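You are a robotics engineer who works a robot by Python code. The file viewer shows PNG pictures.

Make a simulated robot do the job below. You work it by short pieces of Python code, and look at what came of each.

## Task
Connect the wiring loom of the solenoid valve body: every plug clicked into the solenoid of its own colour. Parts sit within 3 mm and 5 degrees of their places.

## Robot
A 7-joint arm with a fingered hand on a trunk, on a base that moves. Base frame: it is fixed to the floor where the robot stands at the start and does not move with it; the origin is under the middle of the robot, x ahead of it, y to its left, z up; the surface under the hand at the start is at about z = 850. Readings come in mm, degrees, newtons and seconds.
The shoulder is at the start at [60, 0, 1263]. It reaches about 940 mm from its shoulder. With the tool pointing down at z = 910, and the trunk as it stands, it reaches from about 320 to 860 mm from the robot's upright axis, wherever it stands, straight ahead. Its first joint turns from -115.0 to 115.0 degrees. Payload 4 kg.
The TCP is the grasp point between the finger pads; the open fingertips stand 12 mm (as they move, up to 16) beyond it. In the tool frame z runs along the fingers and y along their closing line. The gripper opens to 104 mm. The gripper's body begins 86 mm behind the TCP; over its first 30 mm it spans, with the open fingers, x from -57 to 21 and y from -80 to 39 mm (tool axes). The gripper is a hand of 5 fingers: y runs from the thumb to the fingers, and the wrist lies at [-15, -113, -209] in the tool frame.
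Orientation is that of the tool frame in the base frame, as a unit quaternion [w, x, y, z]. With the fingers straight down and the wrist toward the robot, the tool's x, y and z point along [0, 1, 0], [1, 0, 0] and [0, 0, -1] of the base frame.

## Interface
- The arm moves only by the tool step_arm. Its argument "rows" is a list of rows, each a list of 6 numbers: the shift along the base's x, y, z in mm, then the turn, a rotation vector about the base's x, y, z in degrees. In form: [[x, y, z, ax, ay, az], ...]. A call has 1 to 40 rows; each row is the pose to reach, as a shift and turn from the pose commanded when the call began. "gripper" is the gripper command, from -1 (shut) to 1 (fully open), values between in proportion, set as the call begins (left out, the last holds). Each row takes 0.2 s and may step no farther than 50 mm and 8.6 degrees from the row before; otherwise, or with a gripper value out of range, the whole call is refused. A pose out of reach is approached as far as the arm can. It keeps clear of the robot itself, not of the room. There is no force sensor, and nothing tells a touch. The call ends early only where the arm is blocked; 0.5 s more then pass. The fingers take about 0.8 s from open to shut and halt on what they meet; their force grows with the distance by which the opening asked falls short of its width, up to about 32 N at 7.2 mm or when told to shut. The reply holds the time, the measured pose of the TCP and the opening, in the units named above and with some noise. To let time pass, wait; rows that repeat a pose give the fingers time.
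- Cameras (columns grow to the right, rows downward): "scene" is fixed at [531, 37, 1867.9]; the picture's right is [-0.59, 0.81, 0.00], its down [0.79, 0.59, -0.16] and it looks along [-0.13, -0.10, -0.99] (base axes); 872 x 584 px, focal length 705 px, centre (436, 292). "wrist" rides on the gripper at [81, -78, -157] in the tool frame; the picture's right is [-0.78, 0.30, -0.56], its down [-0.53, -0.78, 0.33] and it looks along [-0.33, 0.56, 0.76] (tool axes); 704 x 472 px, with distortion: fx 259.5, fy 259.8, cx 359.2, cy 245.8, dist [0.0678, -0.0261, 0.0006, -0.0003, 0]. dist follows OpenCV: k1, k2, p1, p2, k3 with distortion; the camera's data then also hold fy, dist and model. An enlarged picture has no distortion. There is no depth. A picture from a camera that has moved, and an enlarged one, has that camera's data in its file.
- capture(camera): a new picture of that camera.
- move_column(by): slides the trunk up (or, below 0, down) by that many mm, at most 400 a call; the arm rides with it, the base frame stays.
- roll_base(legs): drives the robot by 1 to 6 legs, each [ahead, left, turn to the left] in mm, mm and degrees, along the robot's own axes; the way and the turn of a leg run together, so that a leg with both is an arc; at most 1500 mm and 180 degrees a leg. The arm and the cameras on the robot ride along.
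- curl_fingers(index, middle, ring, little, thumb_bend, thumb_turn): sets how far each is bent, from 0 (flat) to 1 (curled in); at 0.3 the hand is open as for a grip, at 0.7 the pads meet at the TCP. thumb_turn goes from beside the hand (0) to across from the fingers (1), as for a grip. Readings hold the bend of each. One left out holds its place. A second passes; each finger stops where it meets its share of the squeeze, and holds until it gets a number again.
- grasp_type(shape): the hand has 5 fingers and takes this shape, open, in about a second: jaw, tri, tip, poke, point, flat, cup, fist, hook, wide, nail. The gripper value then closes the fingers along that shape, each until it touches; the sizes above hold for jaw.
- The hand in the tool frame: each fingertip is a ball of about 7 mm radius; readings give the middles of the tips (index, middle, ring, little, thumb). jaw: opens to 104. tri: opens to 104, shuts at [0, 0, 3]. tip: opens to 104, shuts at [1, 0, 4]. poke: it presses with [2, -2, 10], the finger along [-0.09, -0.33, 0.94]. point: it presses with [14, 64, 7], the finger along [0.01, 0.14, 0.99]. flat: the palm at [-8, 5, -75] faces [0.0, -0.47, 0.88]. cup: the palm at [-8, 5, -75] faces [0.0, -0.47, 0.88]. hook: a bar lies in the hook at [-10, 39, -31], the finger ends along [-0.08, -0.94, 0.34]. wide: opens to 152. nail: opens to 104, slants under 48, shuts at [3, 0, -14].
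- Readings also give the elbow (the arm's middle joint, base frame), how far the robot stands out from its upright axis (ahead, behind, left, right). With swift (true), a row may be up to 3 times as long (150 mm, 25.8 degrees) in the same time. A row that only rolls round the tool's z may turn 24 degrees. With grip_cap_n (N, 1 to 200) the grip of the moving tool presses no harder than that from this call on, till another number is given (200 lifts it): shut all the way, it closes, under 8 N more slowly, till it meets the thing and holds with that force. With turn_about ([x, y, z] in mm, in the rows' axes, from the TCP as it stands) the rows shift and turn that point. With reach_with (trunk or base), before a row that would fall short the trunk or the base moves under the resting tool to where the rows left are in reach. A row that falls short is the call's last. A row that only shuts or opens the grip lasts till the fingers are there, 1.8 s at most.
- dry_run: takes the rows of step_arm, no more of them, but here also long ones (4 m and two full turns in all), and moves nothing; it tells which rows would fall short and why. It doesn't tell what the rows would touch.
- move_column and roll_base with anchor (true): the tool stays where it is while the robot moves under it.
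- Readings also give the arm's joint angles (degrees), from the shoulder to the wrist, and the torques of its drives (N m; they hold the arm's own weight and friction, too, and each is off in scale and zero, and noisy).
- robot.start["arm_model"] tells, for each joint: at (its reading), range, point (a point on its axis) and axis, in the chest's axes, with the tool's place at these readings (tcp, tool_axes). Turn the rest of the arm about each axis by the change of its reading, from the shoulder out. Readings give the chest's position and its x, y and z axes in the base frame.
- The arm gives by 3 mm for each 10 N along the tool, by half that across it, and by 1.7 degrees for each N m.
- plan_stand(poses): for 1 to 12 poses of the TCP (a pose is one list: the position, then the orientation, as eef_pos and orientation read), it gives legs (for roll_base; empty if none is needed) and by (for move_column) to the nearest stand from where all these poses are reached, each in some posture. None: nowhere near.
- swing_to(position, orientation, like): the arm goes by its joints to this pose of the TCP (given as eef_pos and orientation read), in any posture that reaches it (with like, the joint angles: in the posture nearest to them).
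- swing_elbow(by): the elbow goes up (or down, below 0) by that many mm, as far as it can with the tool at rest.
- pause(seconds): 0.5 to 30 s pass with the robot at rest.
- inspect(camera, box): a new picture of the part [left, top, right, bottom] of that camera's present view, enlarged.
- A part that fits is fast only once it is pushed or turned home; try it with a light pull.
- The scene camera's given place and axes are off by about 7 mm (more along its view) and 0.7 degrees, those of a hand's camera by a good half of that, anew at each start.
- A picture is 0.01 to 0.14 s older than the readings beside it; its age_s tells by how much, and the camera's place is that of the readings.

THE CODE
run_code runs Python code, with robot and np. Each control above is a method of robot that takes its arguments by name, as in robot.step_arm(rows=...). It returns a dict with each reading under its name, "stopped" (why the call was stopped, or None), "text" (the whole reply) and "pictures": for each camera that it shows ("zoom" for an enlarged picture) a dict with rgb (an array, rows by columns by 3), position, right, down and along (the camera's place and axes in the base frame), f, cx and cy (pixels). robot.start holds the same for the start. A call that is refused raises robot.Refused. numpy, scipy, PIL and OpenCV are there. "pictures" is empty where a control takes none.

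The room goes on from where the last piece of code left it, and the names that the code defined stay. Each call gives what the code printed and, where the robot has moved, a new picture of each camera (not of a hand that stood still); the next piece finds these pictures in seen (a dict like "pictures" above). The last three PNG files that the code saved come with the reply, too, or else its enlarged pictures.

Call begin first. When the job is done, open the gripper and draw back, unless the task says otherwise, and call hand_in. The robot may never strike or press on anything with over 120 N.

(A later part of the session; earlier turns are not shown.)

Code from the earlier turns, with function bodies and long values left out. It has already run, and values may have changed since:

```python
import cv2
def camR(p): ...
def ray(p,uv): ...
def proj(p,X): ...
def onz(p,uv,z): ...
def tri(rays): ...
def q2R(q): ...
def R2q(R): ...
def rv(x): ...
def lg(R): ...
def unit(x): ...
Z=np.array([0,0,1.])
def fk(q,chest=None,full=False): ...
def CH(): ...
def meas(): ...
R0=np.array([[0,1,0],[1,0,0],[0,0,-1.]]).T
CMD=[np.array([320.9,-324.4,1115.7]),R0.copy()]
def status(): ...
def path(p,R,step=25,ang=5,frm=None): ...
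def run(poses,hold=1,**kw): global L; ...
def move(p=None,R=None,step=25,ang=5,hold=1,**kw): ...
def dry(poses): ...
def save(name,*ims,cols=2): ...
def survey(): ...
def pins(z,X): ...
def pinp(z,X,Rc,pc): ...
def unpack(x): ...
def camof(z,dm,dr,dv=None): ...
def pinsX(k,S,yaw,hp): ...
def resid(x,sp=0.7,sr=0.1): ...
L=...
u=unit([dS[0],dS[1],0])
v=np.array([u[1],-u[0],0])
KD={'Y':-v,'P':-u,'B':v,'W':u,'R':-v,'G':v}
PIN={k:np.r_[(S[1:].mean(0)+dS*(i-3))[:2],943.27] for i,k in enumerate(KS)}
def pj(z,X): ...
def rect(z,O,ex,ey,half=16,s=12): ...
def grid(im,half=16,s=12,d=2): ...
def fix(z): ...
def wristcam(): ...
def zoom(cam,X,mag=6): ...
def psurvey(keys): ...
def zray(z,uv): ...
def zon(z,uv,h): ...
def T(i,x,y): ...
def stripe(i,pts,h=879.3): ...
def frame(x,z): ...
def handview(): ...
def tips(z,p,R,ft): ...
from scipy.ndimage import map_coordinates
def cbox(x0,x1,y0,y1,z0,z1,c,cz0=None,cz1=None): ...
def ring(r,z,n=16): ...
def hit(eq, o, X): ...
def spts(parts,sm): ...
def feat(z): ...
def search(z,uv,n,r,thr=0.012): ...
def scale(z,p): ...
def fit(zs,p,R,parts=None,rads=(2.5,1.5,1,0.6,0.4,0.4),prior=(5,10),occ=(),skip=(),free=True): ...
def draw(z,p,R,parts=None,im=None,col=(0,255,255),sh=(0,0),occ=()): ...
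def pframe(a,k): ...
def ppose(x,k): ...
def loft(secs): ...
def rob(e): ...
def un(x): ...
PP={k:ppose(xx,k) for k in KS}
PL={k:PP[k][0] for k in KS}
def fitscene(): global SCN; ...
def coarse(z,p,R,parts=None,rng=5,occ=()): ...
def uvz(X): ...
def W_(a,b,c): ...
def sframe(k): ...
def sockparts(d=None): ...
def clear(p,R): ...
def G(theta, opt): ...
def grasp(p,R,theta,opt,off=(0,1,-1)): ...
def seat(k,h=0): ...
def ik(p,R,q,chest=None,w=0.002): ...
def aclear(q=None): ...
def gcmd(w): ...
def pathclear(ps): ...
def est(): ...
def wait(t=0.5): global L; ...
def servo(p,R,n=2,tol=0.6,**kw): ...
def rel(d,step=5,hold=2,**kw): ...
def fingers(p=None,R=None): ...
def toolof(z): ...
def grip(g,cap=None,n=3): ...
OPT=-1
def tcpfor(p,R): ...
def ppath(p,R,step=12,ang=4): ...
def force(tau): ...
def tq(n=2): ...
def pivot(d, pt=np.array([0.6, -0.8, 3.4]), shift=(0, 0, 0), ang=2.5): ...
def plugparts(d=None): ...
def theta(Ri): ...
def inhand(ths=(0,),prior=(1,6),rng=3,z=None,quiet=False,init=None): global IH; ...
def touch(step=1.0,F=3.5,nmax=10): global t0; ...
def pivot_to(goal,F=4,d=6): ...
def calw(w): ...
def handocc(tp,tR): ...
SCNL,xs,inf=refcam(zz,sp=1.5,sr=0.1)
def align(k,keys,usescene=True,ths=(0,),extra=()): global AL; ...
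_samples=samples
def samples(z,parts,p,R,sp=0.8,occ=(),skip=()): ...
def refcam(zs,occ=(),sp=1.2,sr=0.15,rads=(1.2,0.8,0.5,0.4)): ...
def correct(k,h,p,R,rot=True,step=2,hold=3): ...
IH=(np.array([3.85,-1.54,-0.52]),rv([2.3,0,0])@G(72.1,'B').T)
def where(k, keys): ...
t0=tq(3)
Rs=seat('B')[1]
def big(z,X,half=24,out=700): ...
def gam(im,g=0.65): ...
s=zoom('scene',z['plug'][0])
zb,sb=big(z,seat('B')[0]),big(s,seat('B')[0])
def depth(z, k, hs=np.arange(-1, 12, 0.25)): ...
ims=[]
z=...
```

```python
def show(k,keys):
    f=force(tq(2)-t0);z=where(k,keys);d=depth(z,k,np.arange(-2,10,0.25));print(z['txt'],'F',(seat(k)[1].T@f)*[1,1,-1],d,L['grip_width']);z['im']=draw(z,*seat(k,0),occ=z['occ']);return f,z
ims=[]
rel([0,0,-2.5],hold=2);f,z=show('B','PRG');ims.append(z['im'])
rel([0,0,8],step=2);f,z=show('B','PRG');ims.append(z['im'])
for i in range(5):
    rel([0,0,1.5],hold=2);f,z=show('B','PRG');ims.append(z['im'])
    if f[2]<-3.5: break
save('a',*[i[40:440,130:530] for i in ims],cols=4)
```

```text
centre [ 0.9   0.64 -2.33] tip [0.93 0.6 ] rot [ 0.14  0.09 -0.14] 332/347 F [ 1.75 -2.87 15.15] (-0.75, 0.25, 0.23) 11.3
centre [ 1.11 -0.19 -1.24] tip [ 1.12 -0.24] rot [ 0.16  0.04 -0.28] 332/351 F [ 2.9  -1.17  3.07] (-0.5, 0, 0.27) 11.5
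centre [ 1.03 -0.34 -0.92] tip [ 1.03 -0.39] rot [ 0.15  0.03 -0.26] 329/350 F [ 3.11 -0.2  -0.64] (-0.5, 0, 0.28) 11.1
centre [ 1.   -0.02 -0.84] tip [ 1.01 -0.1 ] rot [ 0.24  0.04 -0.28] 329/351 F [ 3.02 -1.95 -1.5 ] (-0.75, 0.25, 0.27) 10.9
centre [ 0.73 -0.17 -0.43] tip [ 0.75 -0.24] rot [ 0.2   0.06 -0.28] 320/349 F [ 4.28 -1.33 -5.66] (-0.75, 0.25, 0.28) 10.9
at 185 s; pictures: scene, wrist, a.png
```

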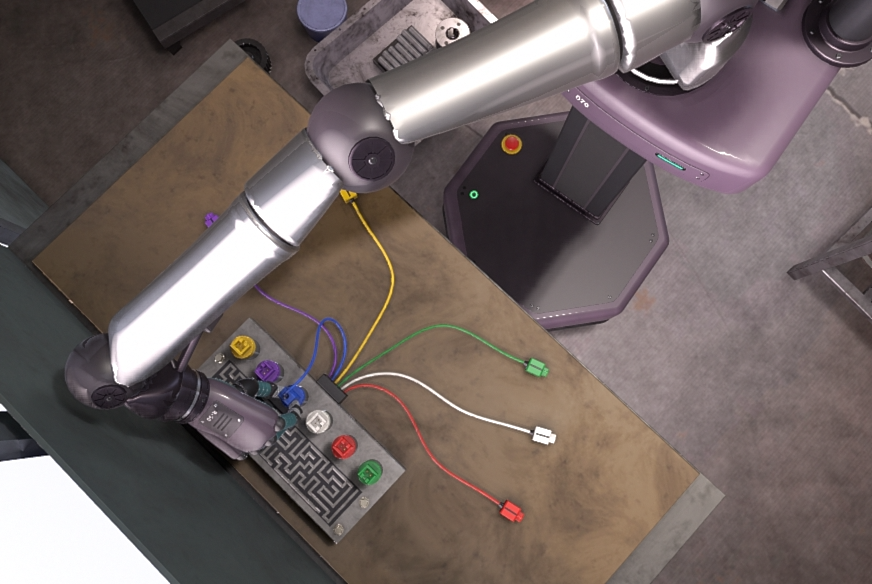

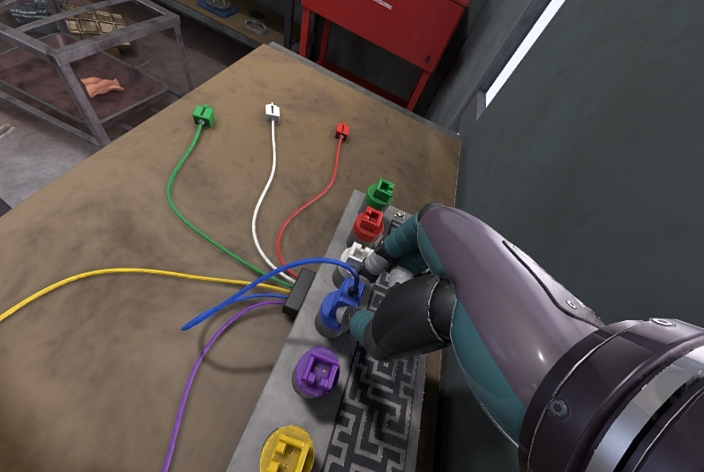

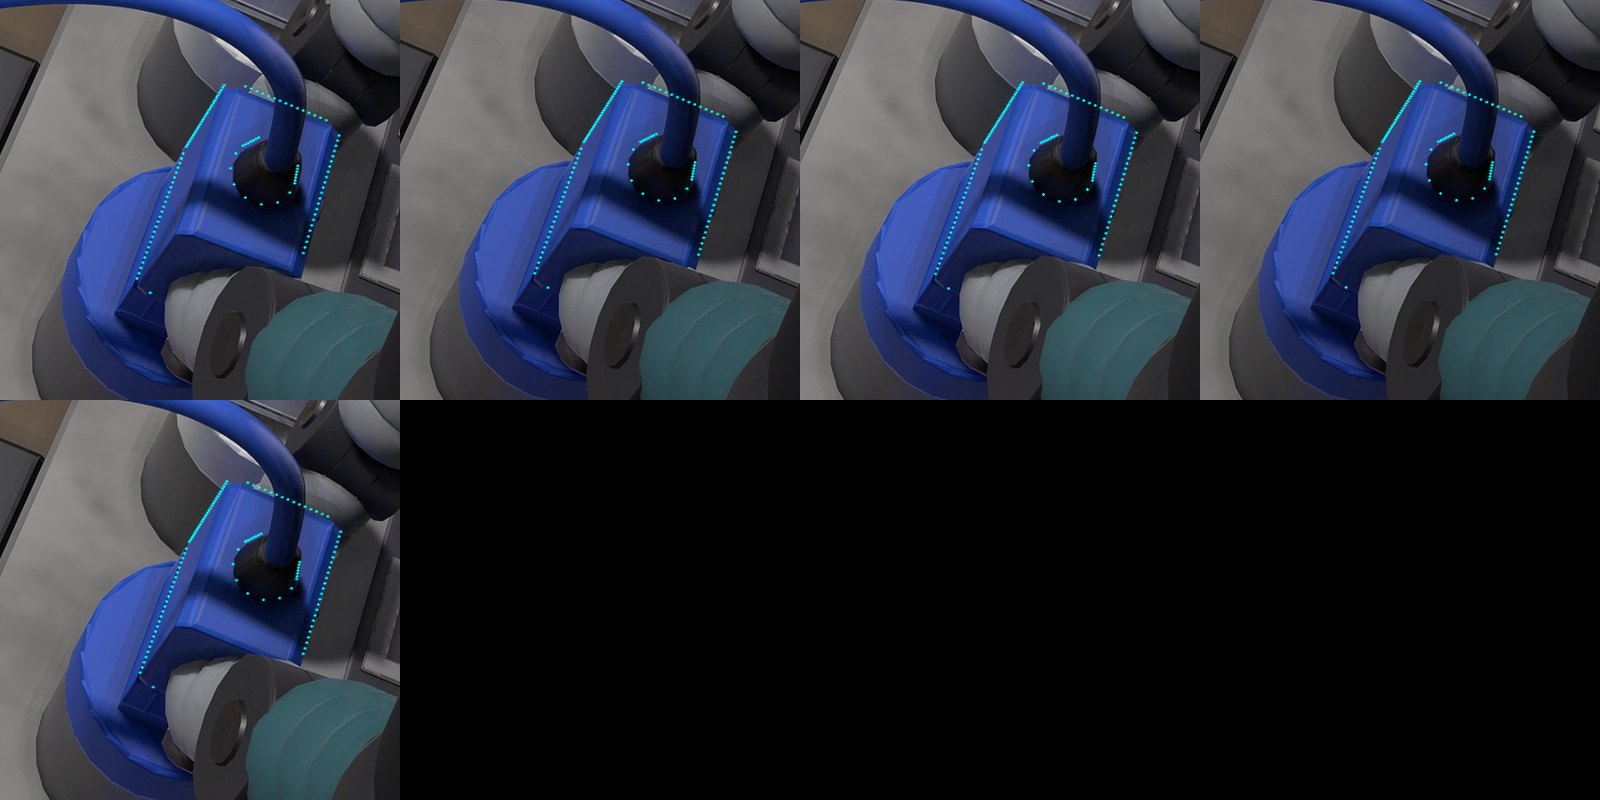

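```python
rel([0,0,-2.5],hold=1)
grip(gcmd(32),None,4)
rel([0,0,25],step=6,hold=0);rel([0,0,85],step=15);status();print(aclear())
rel(-60*v,step=15)
z=zoom('wrist',seat('B')[0],mag=5);s=zoom('scene',seat('B')[0]);s['Rc'],s['pc']=SCNL
save('a',draw(z,*seat('B')),draw(s,*seat('B')))
```

```text
grip 33.4 [-0.3, 23.0, 3.9] [-0.2, -23.8, 2.8] [0.57, 0.93, 0.95, 0.96, 0.57, 1.0]
t 190.4 pos [ 632.1 -125.8 1070.7] err [-2.44 -0.1   0.16] [-0.03  0.02  0.03] grip 33.5 q [30.9, 80.6, 43.5, 26.0, -5.6, 99.9, -89.1] stop None
forearm panel 45 table 356
at 192 s; pictures: scene, wrist, a.png
```

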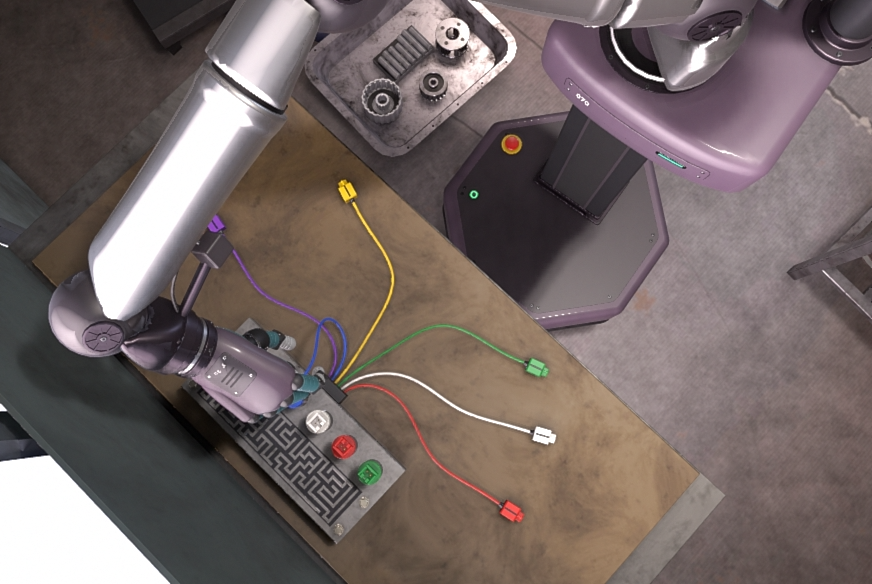

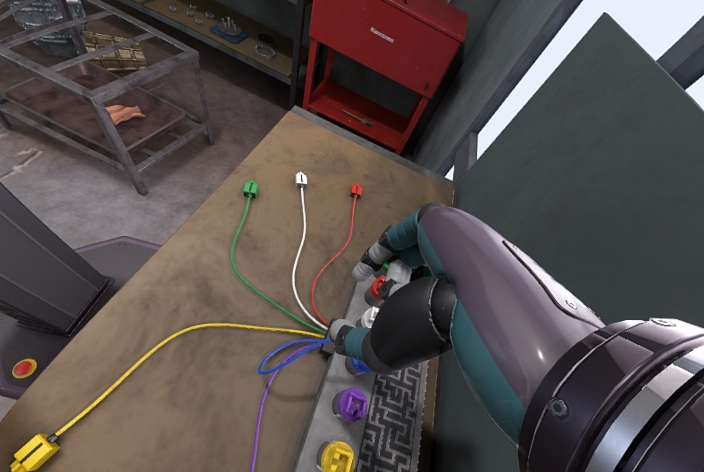

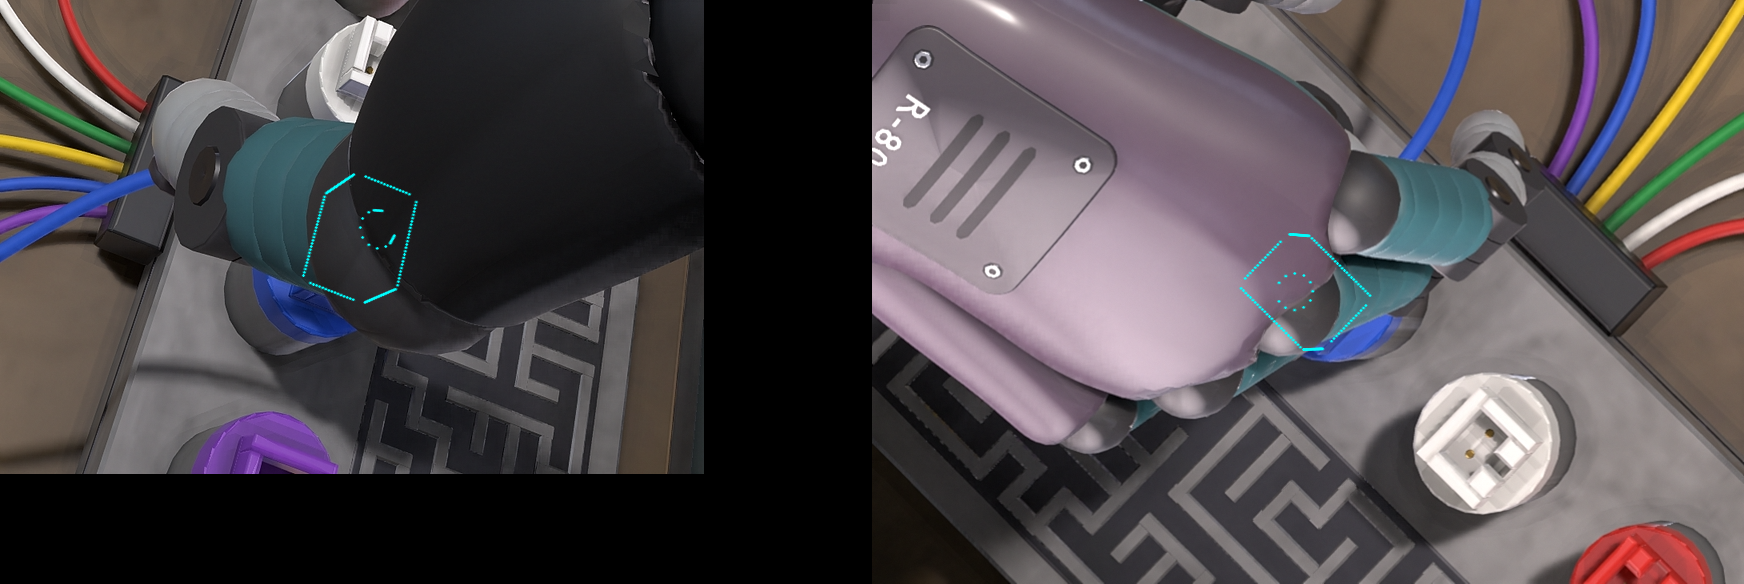

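```python
def checkplug(k):
    z=zoom('scene',PL[k]);p,R,inf=fit([z],coarse(z,*PP[k],rng=5),PP[k][1],rads=(1.5,1,0.6),prior=((2,0.1,2),(0.3,3,0.3)));print(k,'moved',p-PP[k][0],lg(R@PP[k][1].T),inf['inl'],inf['tot']);return z,p,R
move([520,-260,1080],R0,step=25);status();print(aclear())
checkplug('P')
pg,Rg=grasp(*PP['P'],52,'B',off=(0,1.0,-2.5))
ps=path(pg+Z*110,Rg)+path(pg+Z*40,Rg,step=15,frm=(pg+Z*110,Rg));print(pathclear(ps),dry(ps).split('fingertips')[0])
run(ps,hold=2);status();print(aclear())
z=zoom('wrist',seat('B')[0],mag=5);s=zoom('scene',seat('B')[0]);s['Rc'],s['pc']=SCNL
save('a',draw(zoom('wrist',PL['P'],mag=4),*PP['P']),draw(s,*seat('B')))
```

```text
t 195.8 pos [ 518.  -258.2 1081.5] err [-2.   1.8  1.5] [ 0.4  -0.08 -0.08] grip 33.5 q [64.9, 40.8, 34.7, 102.1, 10.5, 14.1, -52.1] stop None
forearm panel 318 table 383
P moved [-2.77 -4.06  0.66] [ 0.01  0.01 -0.73] 5 182
{'panel': (180, 5), 'table': (47, 2), 'body': 83, 'sock': (89, 5)} every row is in reach

t 200.1 pos [ 506.4 -372.6  915.7] err [-2.02  2.53  1.02] [-0.05  0.08 -0.03] grip 33.5 q [-2.5, 78.0, -36.1, 94.0, 47.7, -25.9, -46.4] stop None
forearm panel 277 table 149
at 200 s; pictures: scene, wrist, a.png
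```

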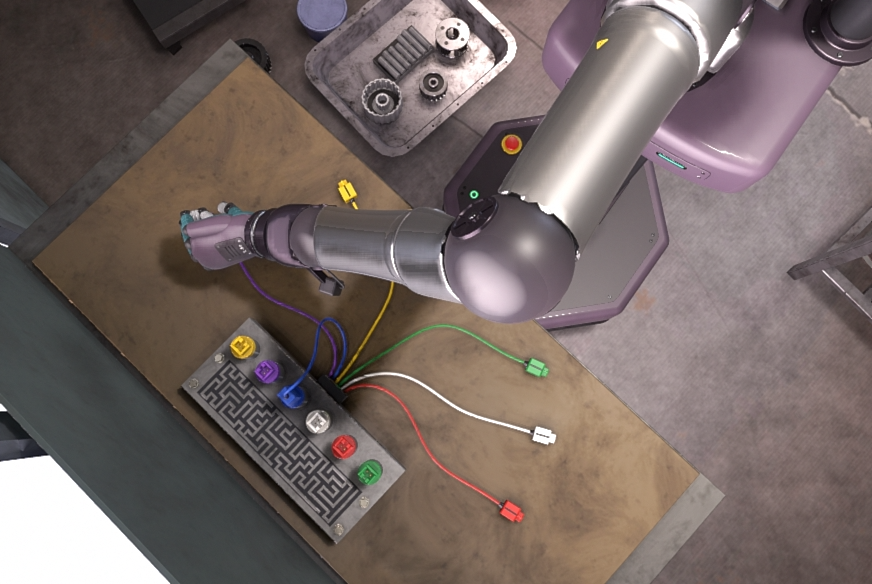

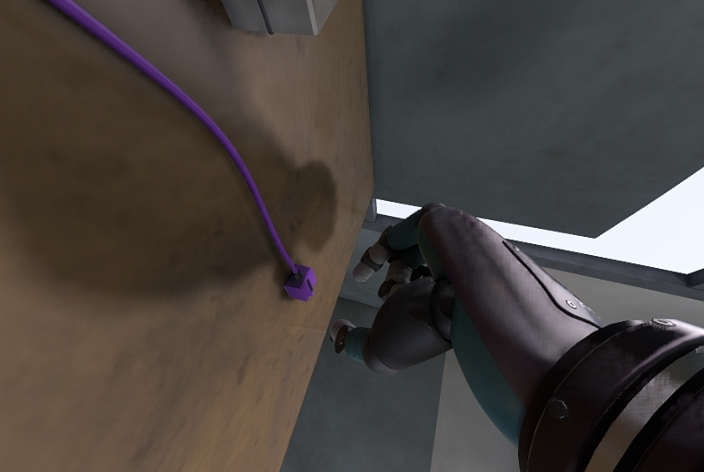

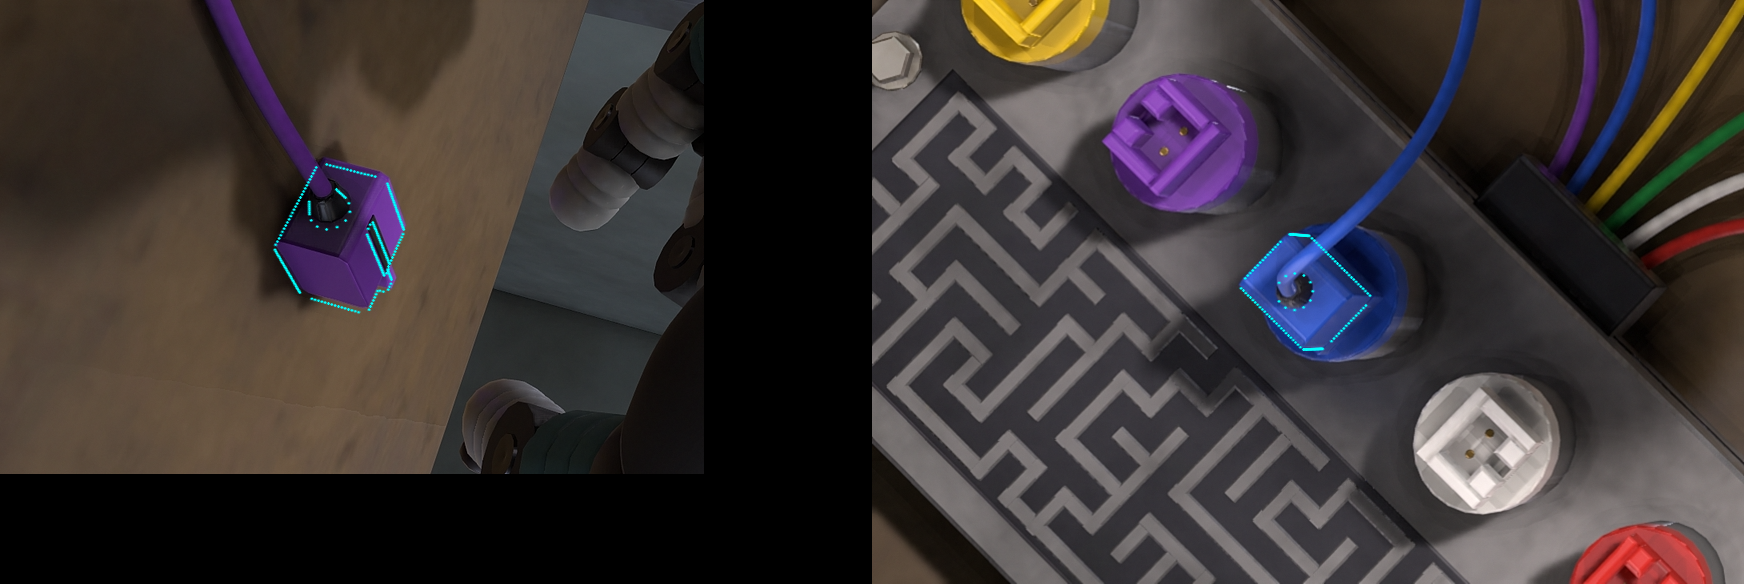

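```python
def down_and_grip(k,pg,Rg,th,opt,cap=20):
    global IH,OPT
    OPT=1 if opt=='A' else -1
    move(CMD[0]*[1,1,0]+Z*(pg[2]+10),step=10,hold=2);servo(pg+Z*10,Rg)
    rel([0,0,-10],step=4);servo(pg,Rg,n=1,tol=1.0)
    z0=zoom('wrist',PP[k][0])
    grip(-1,8,5);grip(-1,cap,3)
    tp,tR=toolof(z0);IH=(tR.T@(PP[k][0]-tp),tR.T@PP[k][1]);z1=inhand()
    rel([0,0,40],step=8);z2=inhand()
    save('a',draw(z0,*PP[k]),z1['im'],z2['im'],cols=3)
down_and_grip('P',pg,Rg,52,'B')
```

```text
servo err [-0.71  0.31  0.97] [ 0.19 -0.24 -0.01] cmd off [-0.81 -1.5  -0.11]
servo err [-0.57  1.56  0.18] [-0.08  0.28 -0.02] cmd off [ 0.32 -0.3  -0.04]
grip 13.0 [1.6, 12.0, 4.2] [0.4, -16.8, 2.8] [0.65, 1.0, 1.0, 1.0, 0.63, 1.0]
grip 11.0 [1.6, 12.0, 4.2] [0.2, -15.5, 3.2] [0.65, 1.0, 1.0, 1.0, 0.63, 1.0]
in hand [ 0.74 -2.18  5.48] theta 51.6 w [0.03 1.   0.01] tips in plug [14.18  0.55 -1.45] [-13.36   1.44  -1.53] inl 97/156
in hand [ 2.1  -2.04  4.53] theta 51.8 w [-0.06  1.    0.04] tips in plug [14.02  0.36 -0.91] [-12.7    2.73  -0.88] inl 120/157
at 210 s; pictures: scene, wrist
```

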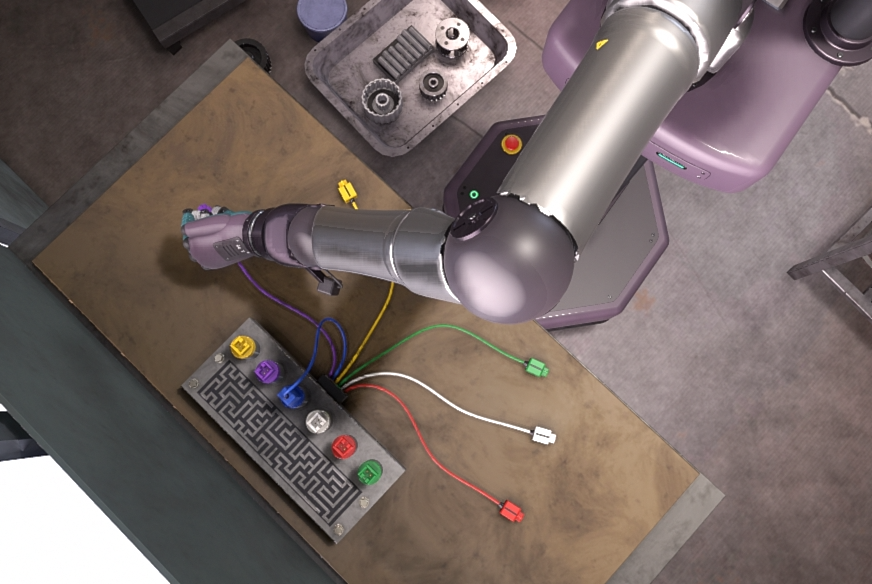

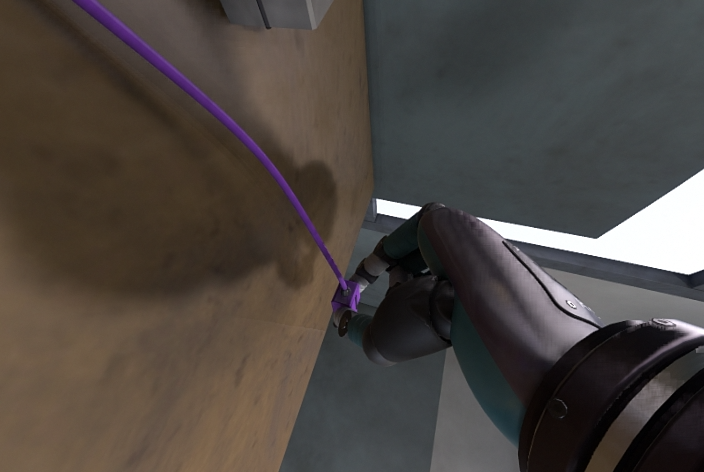

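```python
ps=ppath(W_(-190,-85,1000),seat('P')[1]);print(pathclear(ps),dry(ps[::2]).split('fingertips')[0])
run(ps,hold=0);status();print(aclear())
ps=ppath(seat('P',25)[0]-45*v-20*u,seat('P')[1]);print(pathclear(ps),dry(ps).split('fingertips')[0])
run(ps,hold=2);status();print(aclear())
z=inhand(ths=(-4,0,4));s=zoom('scene',z['plug'][0]);s['Rc'],s['pc']=SCNL
save('a',z['im'],draw(s,*z['plug']))
```

```text
{'panel': (180, 5), 'table': (51, 2), 'body': 88, 'sock': (89, 5)} every row is in reach

t 215.3 pos [ 523.6 -282.6 1003.7] err [-0.23  1.28  1.3 ] [ 0.04  0.18 -0.23] grip 10.0 q [85.8, 80.2, 57.8, 81.2, -5.0, 36.1, -42.6] stop None
forearm panel 310 table 246
{'panel': (149, 3), 'table': (129, 2), 'body': 85, 'sock': (35, 0)} every row is in reach

t 218.1 pos [ 575.8 -189.2  990.2] err [-0.85  1.08 -0.12] [ 0.04  0.28 -0.03] grip 10.1 q [76.5, 80.1, 56.7, 87.5, -3.9, 22.3, -38.3] stop None
forearm panel 270 table 232
in hand [ 1.99 -3.26  3.99] theta 49.9 w [-0.03  1.    0.06] tips in plug [15.25  0.43 -0.56] [-12.76   1.81   0.71] inl 120/159
at 218 s; pictures: scene, wrist, a.png
```

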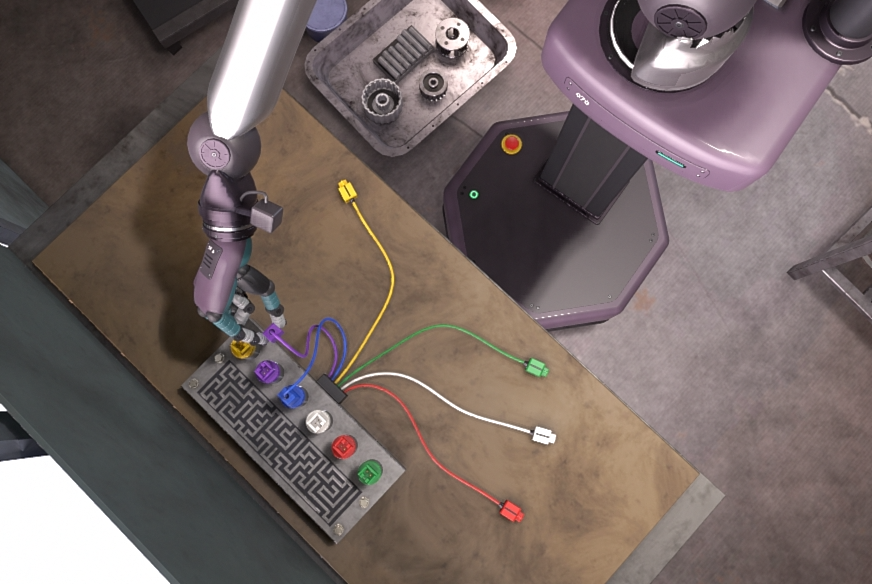

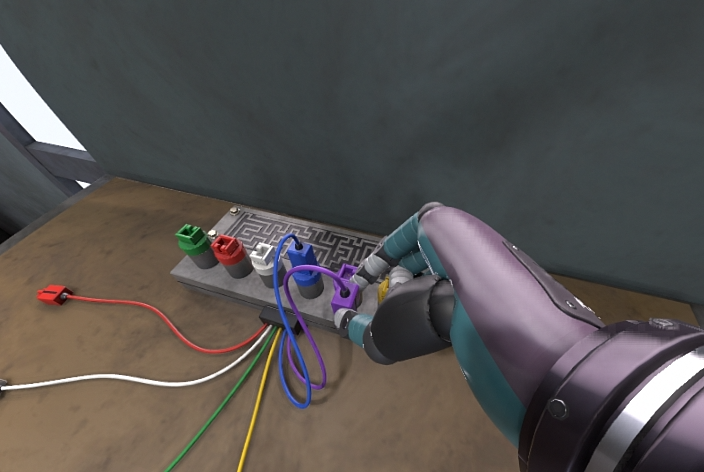

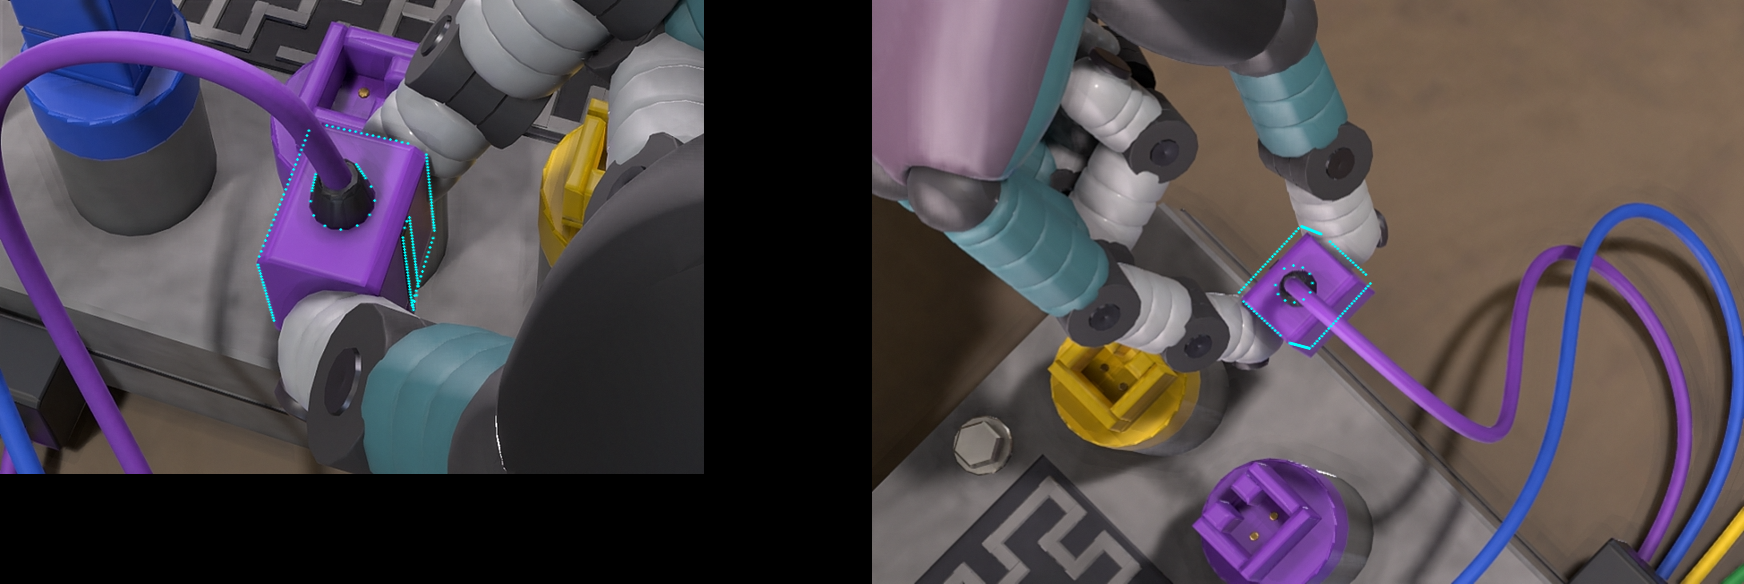

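```python
def feat(z):
    if 'ft' not in z:
        g=cv2.GaussianBlur(z['rgb'].astype(np.float32),(0,0),0.9);t=g.sum(2)+40
        z['ft']=np.dstack([np.log(t)*0.16,(g[...,0]-g[...,1])/t*1.3,(g[...,2]-(g[...,0]+g[...,1])/2)/t*1.3]).astype(np.float32)
    return z['ft']
def samples(z,parts,p,R,sp=0.8,occ=(),skip=()):
    occ=[(c,r) for c,r in occ if (c-z['pc'])@z['Rc'][:,2]>r*0.5 and np.linalg.norm(c-z['pc'])>r+25]
    out=_samples(z,parts,p,R,sp,occ,skip)
    if len(parts)==5:
        o=R.T@(z['pc']-p);V=parts[0];d=unit(o)
        if abs(d[0])>0.15:
            b=0 if d[0]<0 else 2;E=[]
            if d[2]<-0.15: E.append((b,b+1))
            if d[2]>0.15: E.append((12+b,12+b+1))
            if abs(d[1])>0.15: c=0 if d[1]<0 else 1;E.append((4+b+c,8+b+c))
            for i,j in E:
                m=int(np.linalg.norm(V[i]-V[j])/sp)-1;t=(np.arange(m)+1)/(m+1);Xw=p+(V[i]+t[:,None]*(V[j]-V[i]))@R.T;ok=np.ones(m,bool)
                uv=pj(z,Xw[[0,-1]]);e=uv[1]-uv[0];n=np.array([e[1],-e[0]])/np.linalg.norm(e)
                for c,r in occ:
                    dd=Xw-z['pc'];ln=np.linalg.norm(dd,axis=1);dd/=ln[:,None]
                    ok&=~((np.linalg.norm(np.cross(dd,c-z['pc']),axis=1)<r)&(dd@(c-z['pc'])<ln+2))
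                out+=[(0,i,j,tt,n) for tt,k in zip(t,ok) if k]
    return out
def both(keys,ths=(0,),extra=()):
    # in-hand pose from both cameras; the wrist camera is located by the free sockets
    global IH
    z=inhand(ths=ths);tp,tR=toolof(z);occ=handocc(tp,tR)+[(z['plug'][0],14.5)]+list(extra);zw=[]
    for kk in keys:
        y=zoom('wrist',PIN[kk],mag=5);y['k']=kk;zw.append(y)
    (Rc,pc),x,inf=refcam(zw,occ);print('cam corr',x,inf)
    D=Rc@z['Rc'].T;p=pc+D@(z['plug'][0]-z['pc']);R=D@z['plug'][1];tp=pc+D@(tp-z['pc']);tR=D@tR;z['Rc'],z['pc']=Rc,pc
    s=zoom('scene',p);s['Rc'],s['pc']=SCNL;oc=handocc(tp,tR)
    p,R,inf=fit([z,s],p,R,rads=(1.5,1.2,1,0.8,0.6,0.4),prior=(1.5,4),occ=oc,free=False)
    IH=(tR.T@(p-tp),tR.T@R);print('both: in hand',IH[0],'theta %.1f'%theta(IH[1]),'w',IH[1][:,0],inf['inl'],inf['tot'],inf['sd'])
    zb,sb=big(z,p,22),big(s,p,22);save('a',draw(zb,p,R,occ=oc),draw(sb,p,R,occ=oc));return p,R
p,R=both('RG',ths=(-4,0,4))
```

```text
in hand [ 2.05 -2.89  4.43] theta 51.2 w [-0.01  1.    0.05] tips in plug [14.87  0.84 -0.64] [-13.16   2.04   0.2 ] inl 137/175
cam corr [ 0.5   0.66  0.91  0.03 -0.08  0.11] 227/253
both: in hand [ 1.25 -2.54  5.9 ] theta 50.6 w [-0.04  1.    0.06] 151 273 [0.03 0.02 0.07 0.09 0.14 0.14]
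at 218 s; pictures: a.png
```

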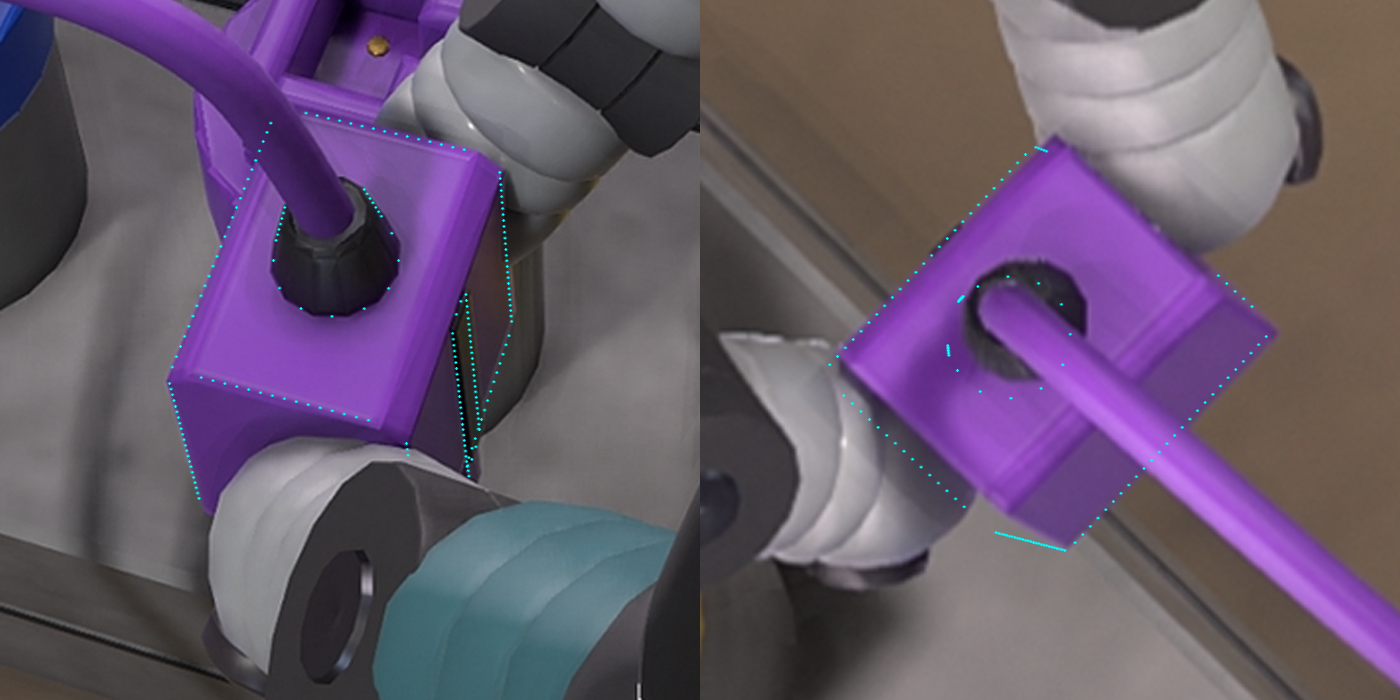

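```python
IH=(np.array([1.8,-2.7,4.9]),IH[1]);IHP=IH
ps=ppath(seat('P',22)[0],seat('P')[1],step=8);print(pathclear(ps));run(ps,hold=0)
run(ppath(*seat('P',12),step=5),hold=3);status()
def look(k,keys,ths=(0,),extra=()):
    global IH
    z=inhand(ths=ths);tp,tR=toolof(z);occ=handocc(tp,tR)+[(z['plug'][0],14.5)]+list(extra);zw=[]
    for kk in keys:
        y=zoom('wrist',PIN[kk],mag=5);y['k']=kk;zw.append(y)
    (Rc,pc),x,inf=refcam(zw,occ);print('cam corr',x,inf)
    D=Rc@z['Rc'].T;p=pc+D@(z['plug'][0]-z['pc']);R=D@z['plug'][1];tp=pc+D@(tp-z['pc']);tR=D@tR;z['Rc'],z['pc']=Rc,pc
    ps,Rs=seat(k)
    def rep(n,p,R): print(n,'centre(w,k,up)',(Rs.T@(p-ps))*[1,1,-1],'tip',((Rs.T@(p+R[:,2]*19-ps-Rs[:,2]*19)))[:2],'rot(w,k,a)',lg(Rs.T@R))
    rep('wrist',p,R)
    s=zoom('scene',p);s['Rc'],s['pc']=SCNL;oc=handocc(tp,tR)
    try:
        p2,R2,inf=fit([s],coarse(s,p,R,rng=3,occ=oc),R,rads=(1,0.8,0.6,0.4),prior=((2,2,0.05),3),occ=oc);rep('scene',p2,R2);print('   inl',inf['inl'],inf['tot'])
    except Exception as e: p2,R2=p,R;print('scene fit failed')
    zb,sb=big(z,(p+ps)/2+[0,0,-8],27),big(s,(p+ps)/2,24)
    im=draw(zb,PIN[k],sframe(k),parts=sockparts(),im=draw(zb,p,R,occ=oc),col=(255,255,0),occ=occ)
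    im2=draw(sb,PIN[k],sframe(k),parts=sockparts(),im=draw(sb,p2,R2,occ=oc),col=(255,255,0),occ=occ)
    save('a',im,im2);global AL;AL=dict(w=(p,R),s=(p2,R2),tp=tp,tR=tR,z=z,sz=s);return p,R
p,R=look('P','PBWRG',extra=[(seat('B')[0],15)])
```

```text
{'panel': (104, 3), 'table': (126, 2), 'body': 80, 'sock': (25, 1)}
t 221.2 pos [ 623.  -173.3  977.2] err [-1.37  3.28 -0.55] [-0.47  0.06  0.02] grip 10.3 q [69.5, 83.2, 56.5, 80.9, -2.9, 20.4, -36.6] stop None
in hand [ 2.12 -3.53  3.35] theta 50.0 w [-0.01  1.    0.07] tips in plug [15.56  0.44  0.06] [-12.47   1.26   1.2 ] inl 137/173
cam corr [ 0.39  0.89  0.71  0.08 -0.12  0.09] 403/454
wrist centre(w,k,up) [-1.58 -2.21 14.35] tip [-1.34 -1.9 ] rot(w,k,a) [-0.94  0.7  -1.36]
scene centre(w,k,up) [-0.71 -3.02 14.25] tip [ 1.   -2.99] rot(w,k,a) [-0.09  5.15  0.06]
   inl 69 97
at 221 s; pictures: scene, wrist, a.png
```

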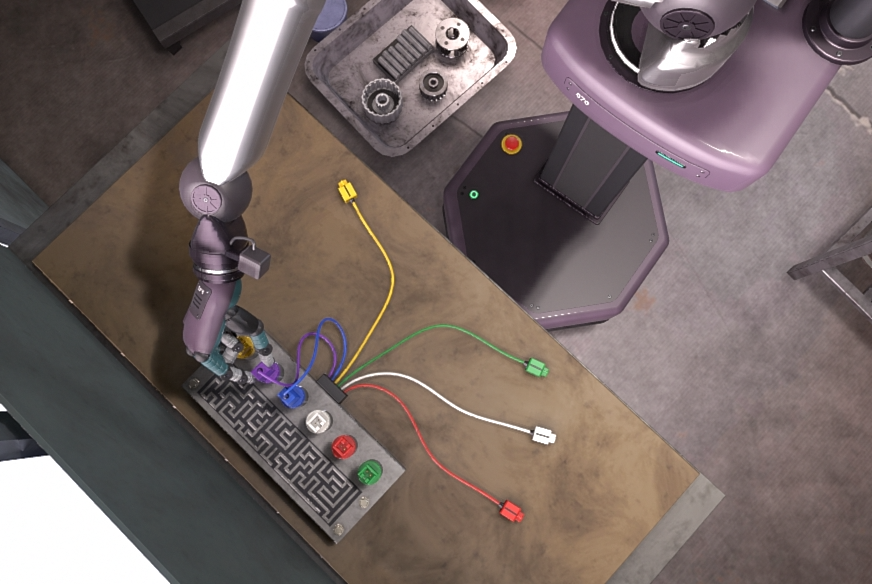

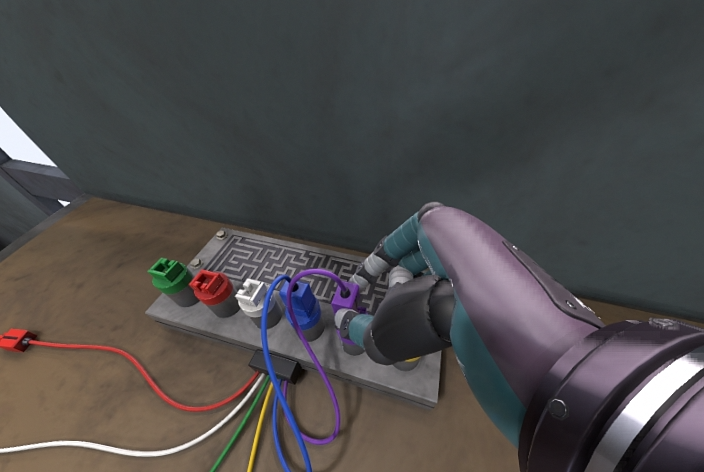

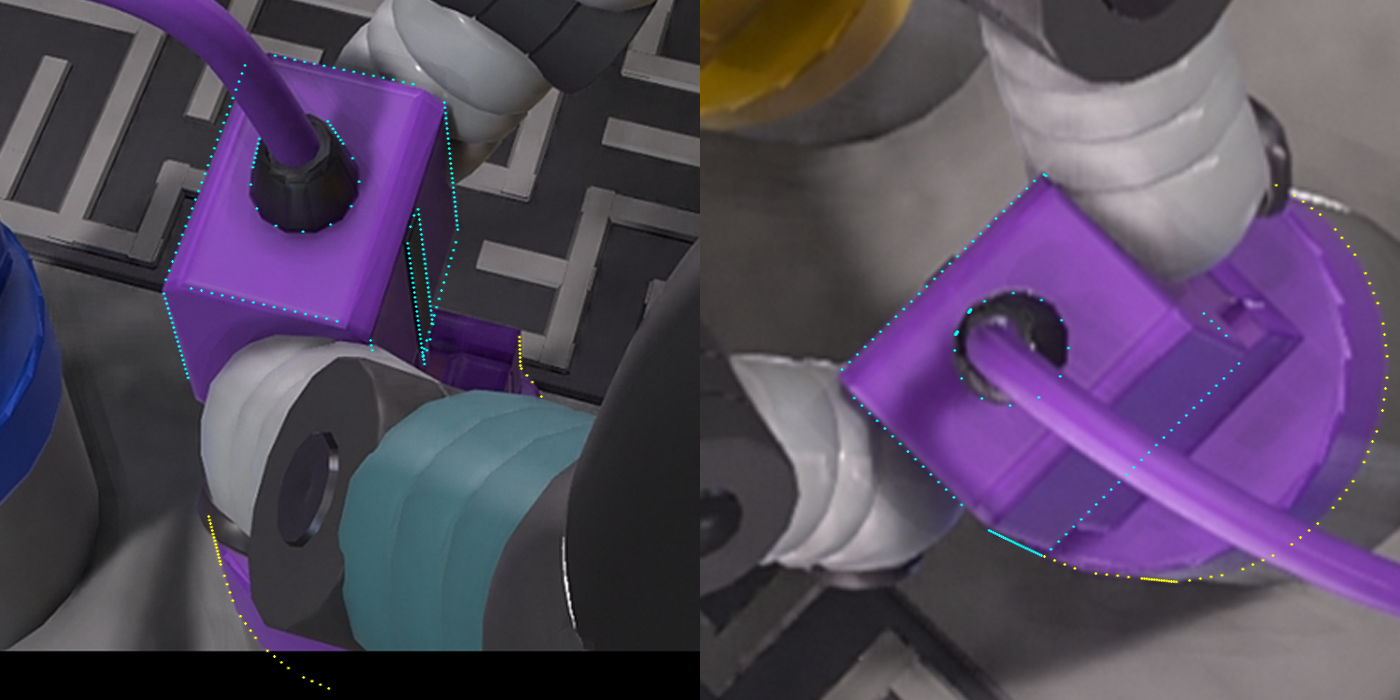

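```python
def freeze(dw=(0,0,0),k=None):
    global IH
    p,R=AL['w'];p=p+seat(k)[1]@(np.array(dw)*[1,1,-1]);IH=(AL['tR'].T@(p-AL['tp']),AL['tR'].T@R)
def centre(k,keys,h=10,n=4,tol=0.35,rot=False):
    for i in range(n):
        z=where(k,keys);print(z['txt']);p,R=z['plug'];ps,Rs=seat(k,h)
        e=Rs.T@(p+R[:,2]*19-ps-Rs[:,2]*19)
        if np.abs(e[:2]).max()<tol and abs(e[2])<0.8 and not(rot and i==0): break
        correct(k,h,p,R,rot=rot and i==0)
    return z
freeze((0.2,-0.35,-0.5),'P')
z=centre('P','WRG',h=10.5,rot=True)
sv=IH;p,R=look('P','PBWRG',extra=[(seat('B')[0],15)]);IH=sv
```

```text
centre [-1.36 -2.54 13.93] tip [-1.11 -2.23] rot [-0.96  0.73 -1.38] 309/357
centre [ 0.7   1.21 10.56] tip [0.65 1.07] rot [ 0.42 -0.15  0.06] 299/358
centre [-0.33 -0.16 10.69] tip [-0.34 -0.3 ] rot [ 0.4  -0.03  0.06] 311/356
in hand [ 2.14 -3.4   3.52] theta 50.7 w [-0.01  1.    0.06] tips in plug [15.41  0.53  0.05] [-12.63   1.41   1.  ] inl 128/173
cam corr [ 0.6   0.49  0.48  0.05 -0.12 -0.01] 402/453
wrist centre(w,k,up) [-0.51  0.18 11.19] tip [-0.39 -0.18] rot(w,k,a) [1.08 0.35 0.19]
scene centre(w,k,up) [ 0.24 -0.57 11.06] tip [ 1.48 -0.93] rot(w,k,a) [1.14 3.7  1.57]
   inl 80 96
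at 224 s; pictures: scene, wrist, a.png
```

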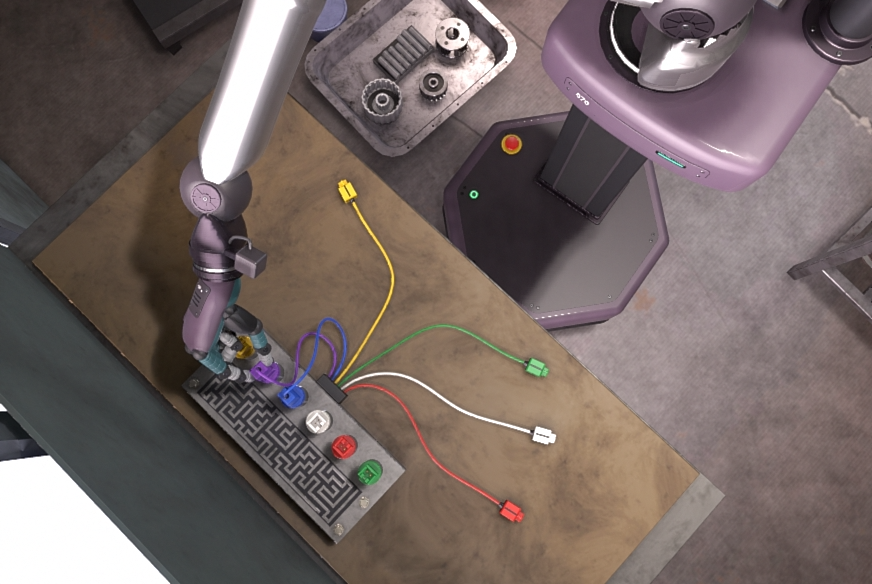

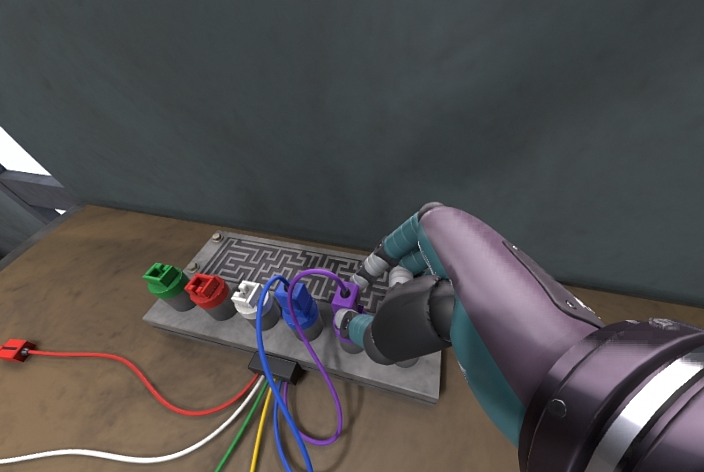

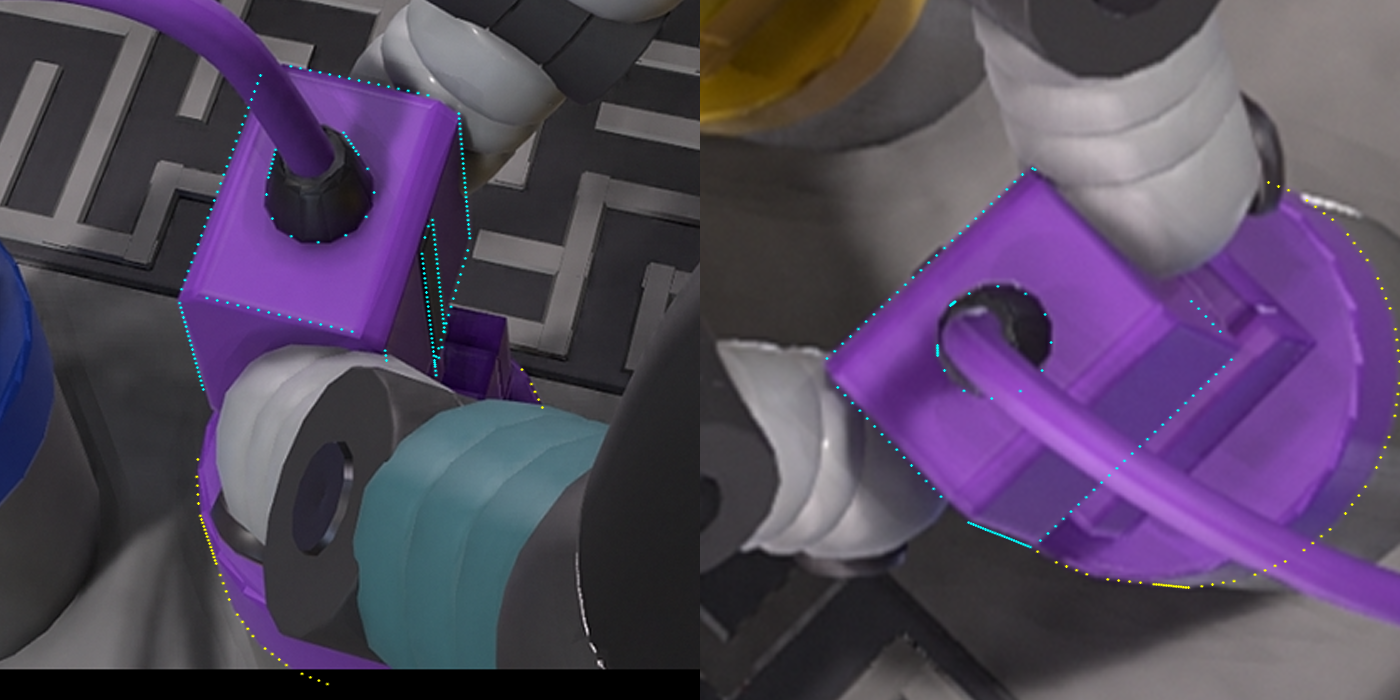

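```python
def push(k,keys,n=6,Fmax=6,step=1.5,fb=0.5,reset=False):
    global t0
    if reset: t0=tq(3)
    Rs=seat(k)[1];ims=[];lat=np.zeros(3)
    for i in range(n):
        rel(np.array([0,0,-step])+lat,hold=2);f=force(tq(2)-t0);z=where(k,keys);d=depth(z,k,np.arange(-2,11,0.25))
        print(z['txt'],'F',(Rs.T@f)*[1,1,-1],d,L['grip_width']);ims.append(z['im'])
        e=z['plug'][0]-seat(k)[0];e[2]=0;lat=-fb*np.clip(e,-1,1)
        if f[2]>Fmax: break
    save('a',*[i[40:440,130:530] for i in ims[-8:]],cols=4);return z
z=push('P','WRG',n=6,Fmax=6,reset=True)
```

```text
centre [-0.85  0.07  9.25] tip [-0.92 -0.05] rot [ 0.37 -0.21  0.04] 313/360 F [-1.52  0.31  0.71] (8.0, -0.25, 0.24) 10.3
centre [-0.66  0.42  7.83] tip [-0.7   0.27] rot [ 0.43 -0.11  0.04] 313/359 F [-2.18  0.38  2.44] (7.0, 0.25, 0.27) 10.4
centre [-0.83  0.14  6.89] tip [-0.89  0.01] rot [ 0.38 -0.16  0.09] 310/362 F [-3.02  1.32  3.28] (6.25, -0.5, 0.16) 10.2
centre [-0.42  0.36  6.35] tip [-0.49  0.21] rot [ 0.43 -0.19  0.06] 321/363 F [-3.24  1.21  4.09] (6.5, -0.5, 0.22) 10.3
centre [0.24 0.78 5.58] tip [0.19 0.63] rot [ 0.45 -0.17  0.07] 319/362 F [-4.17  1.71  6.91] (7.25, -0.25, 0.24) 10.3
at 231 s; pictures: scene, wrist, a.png
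```

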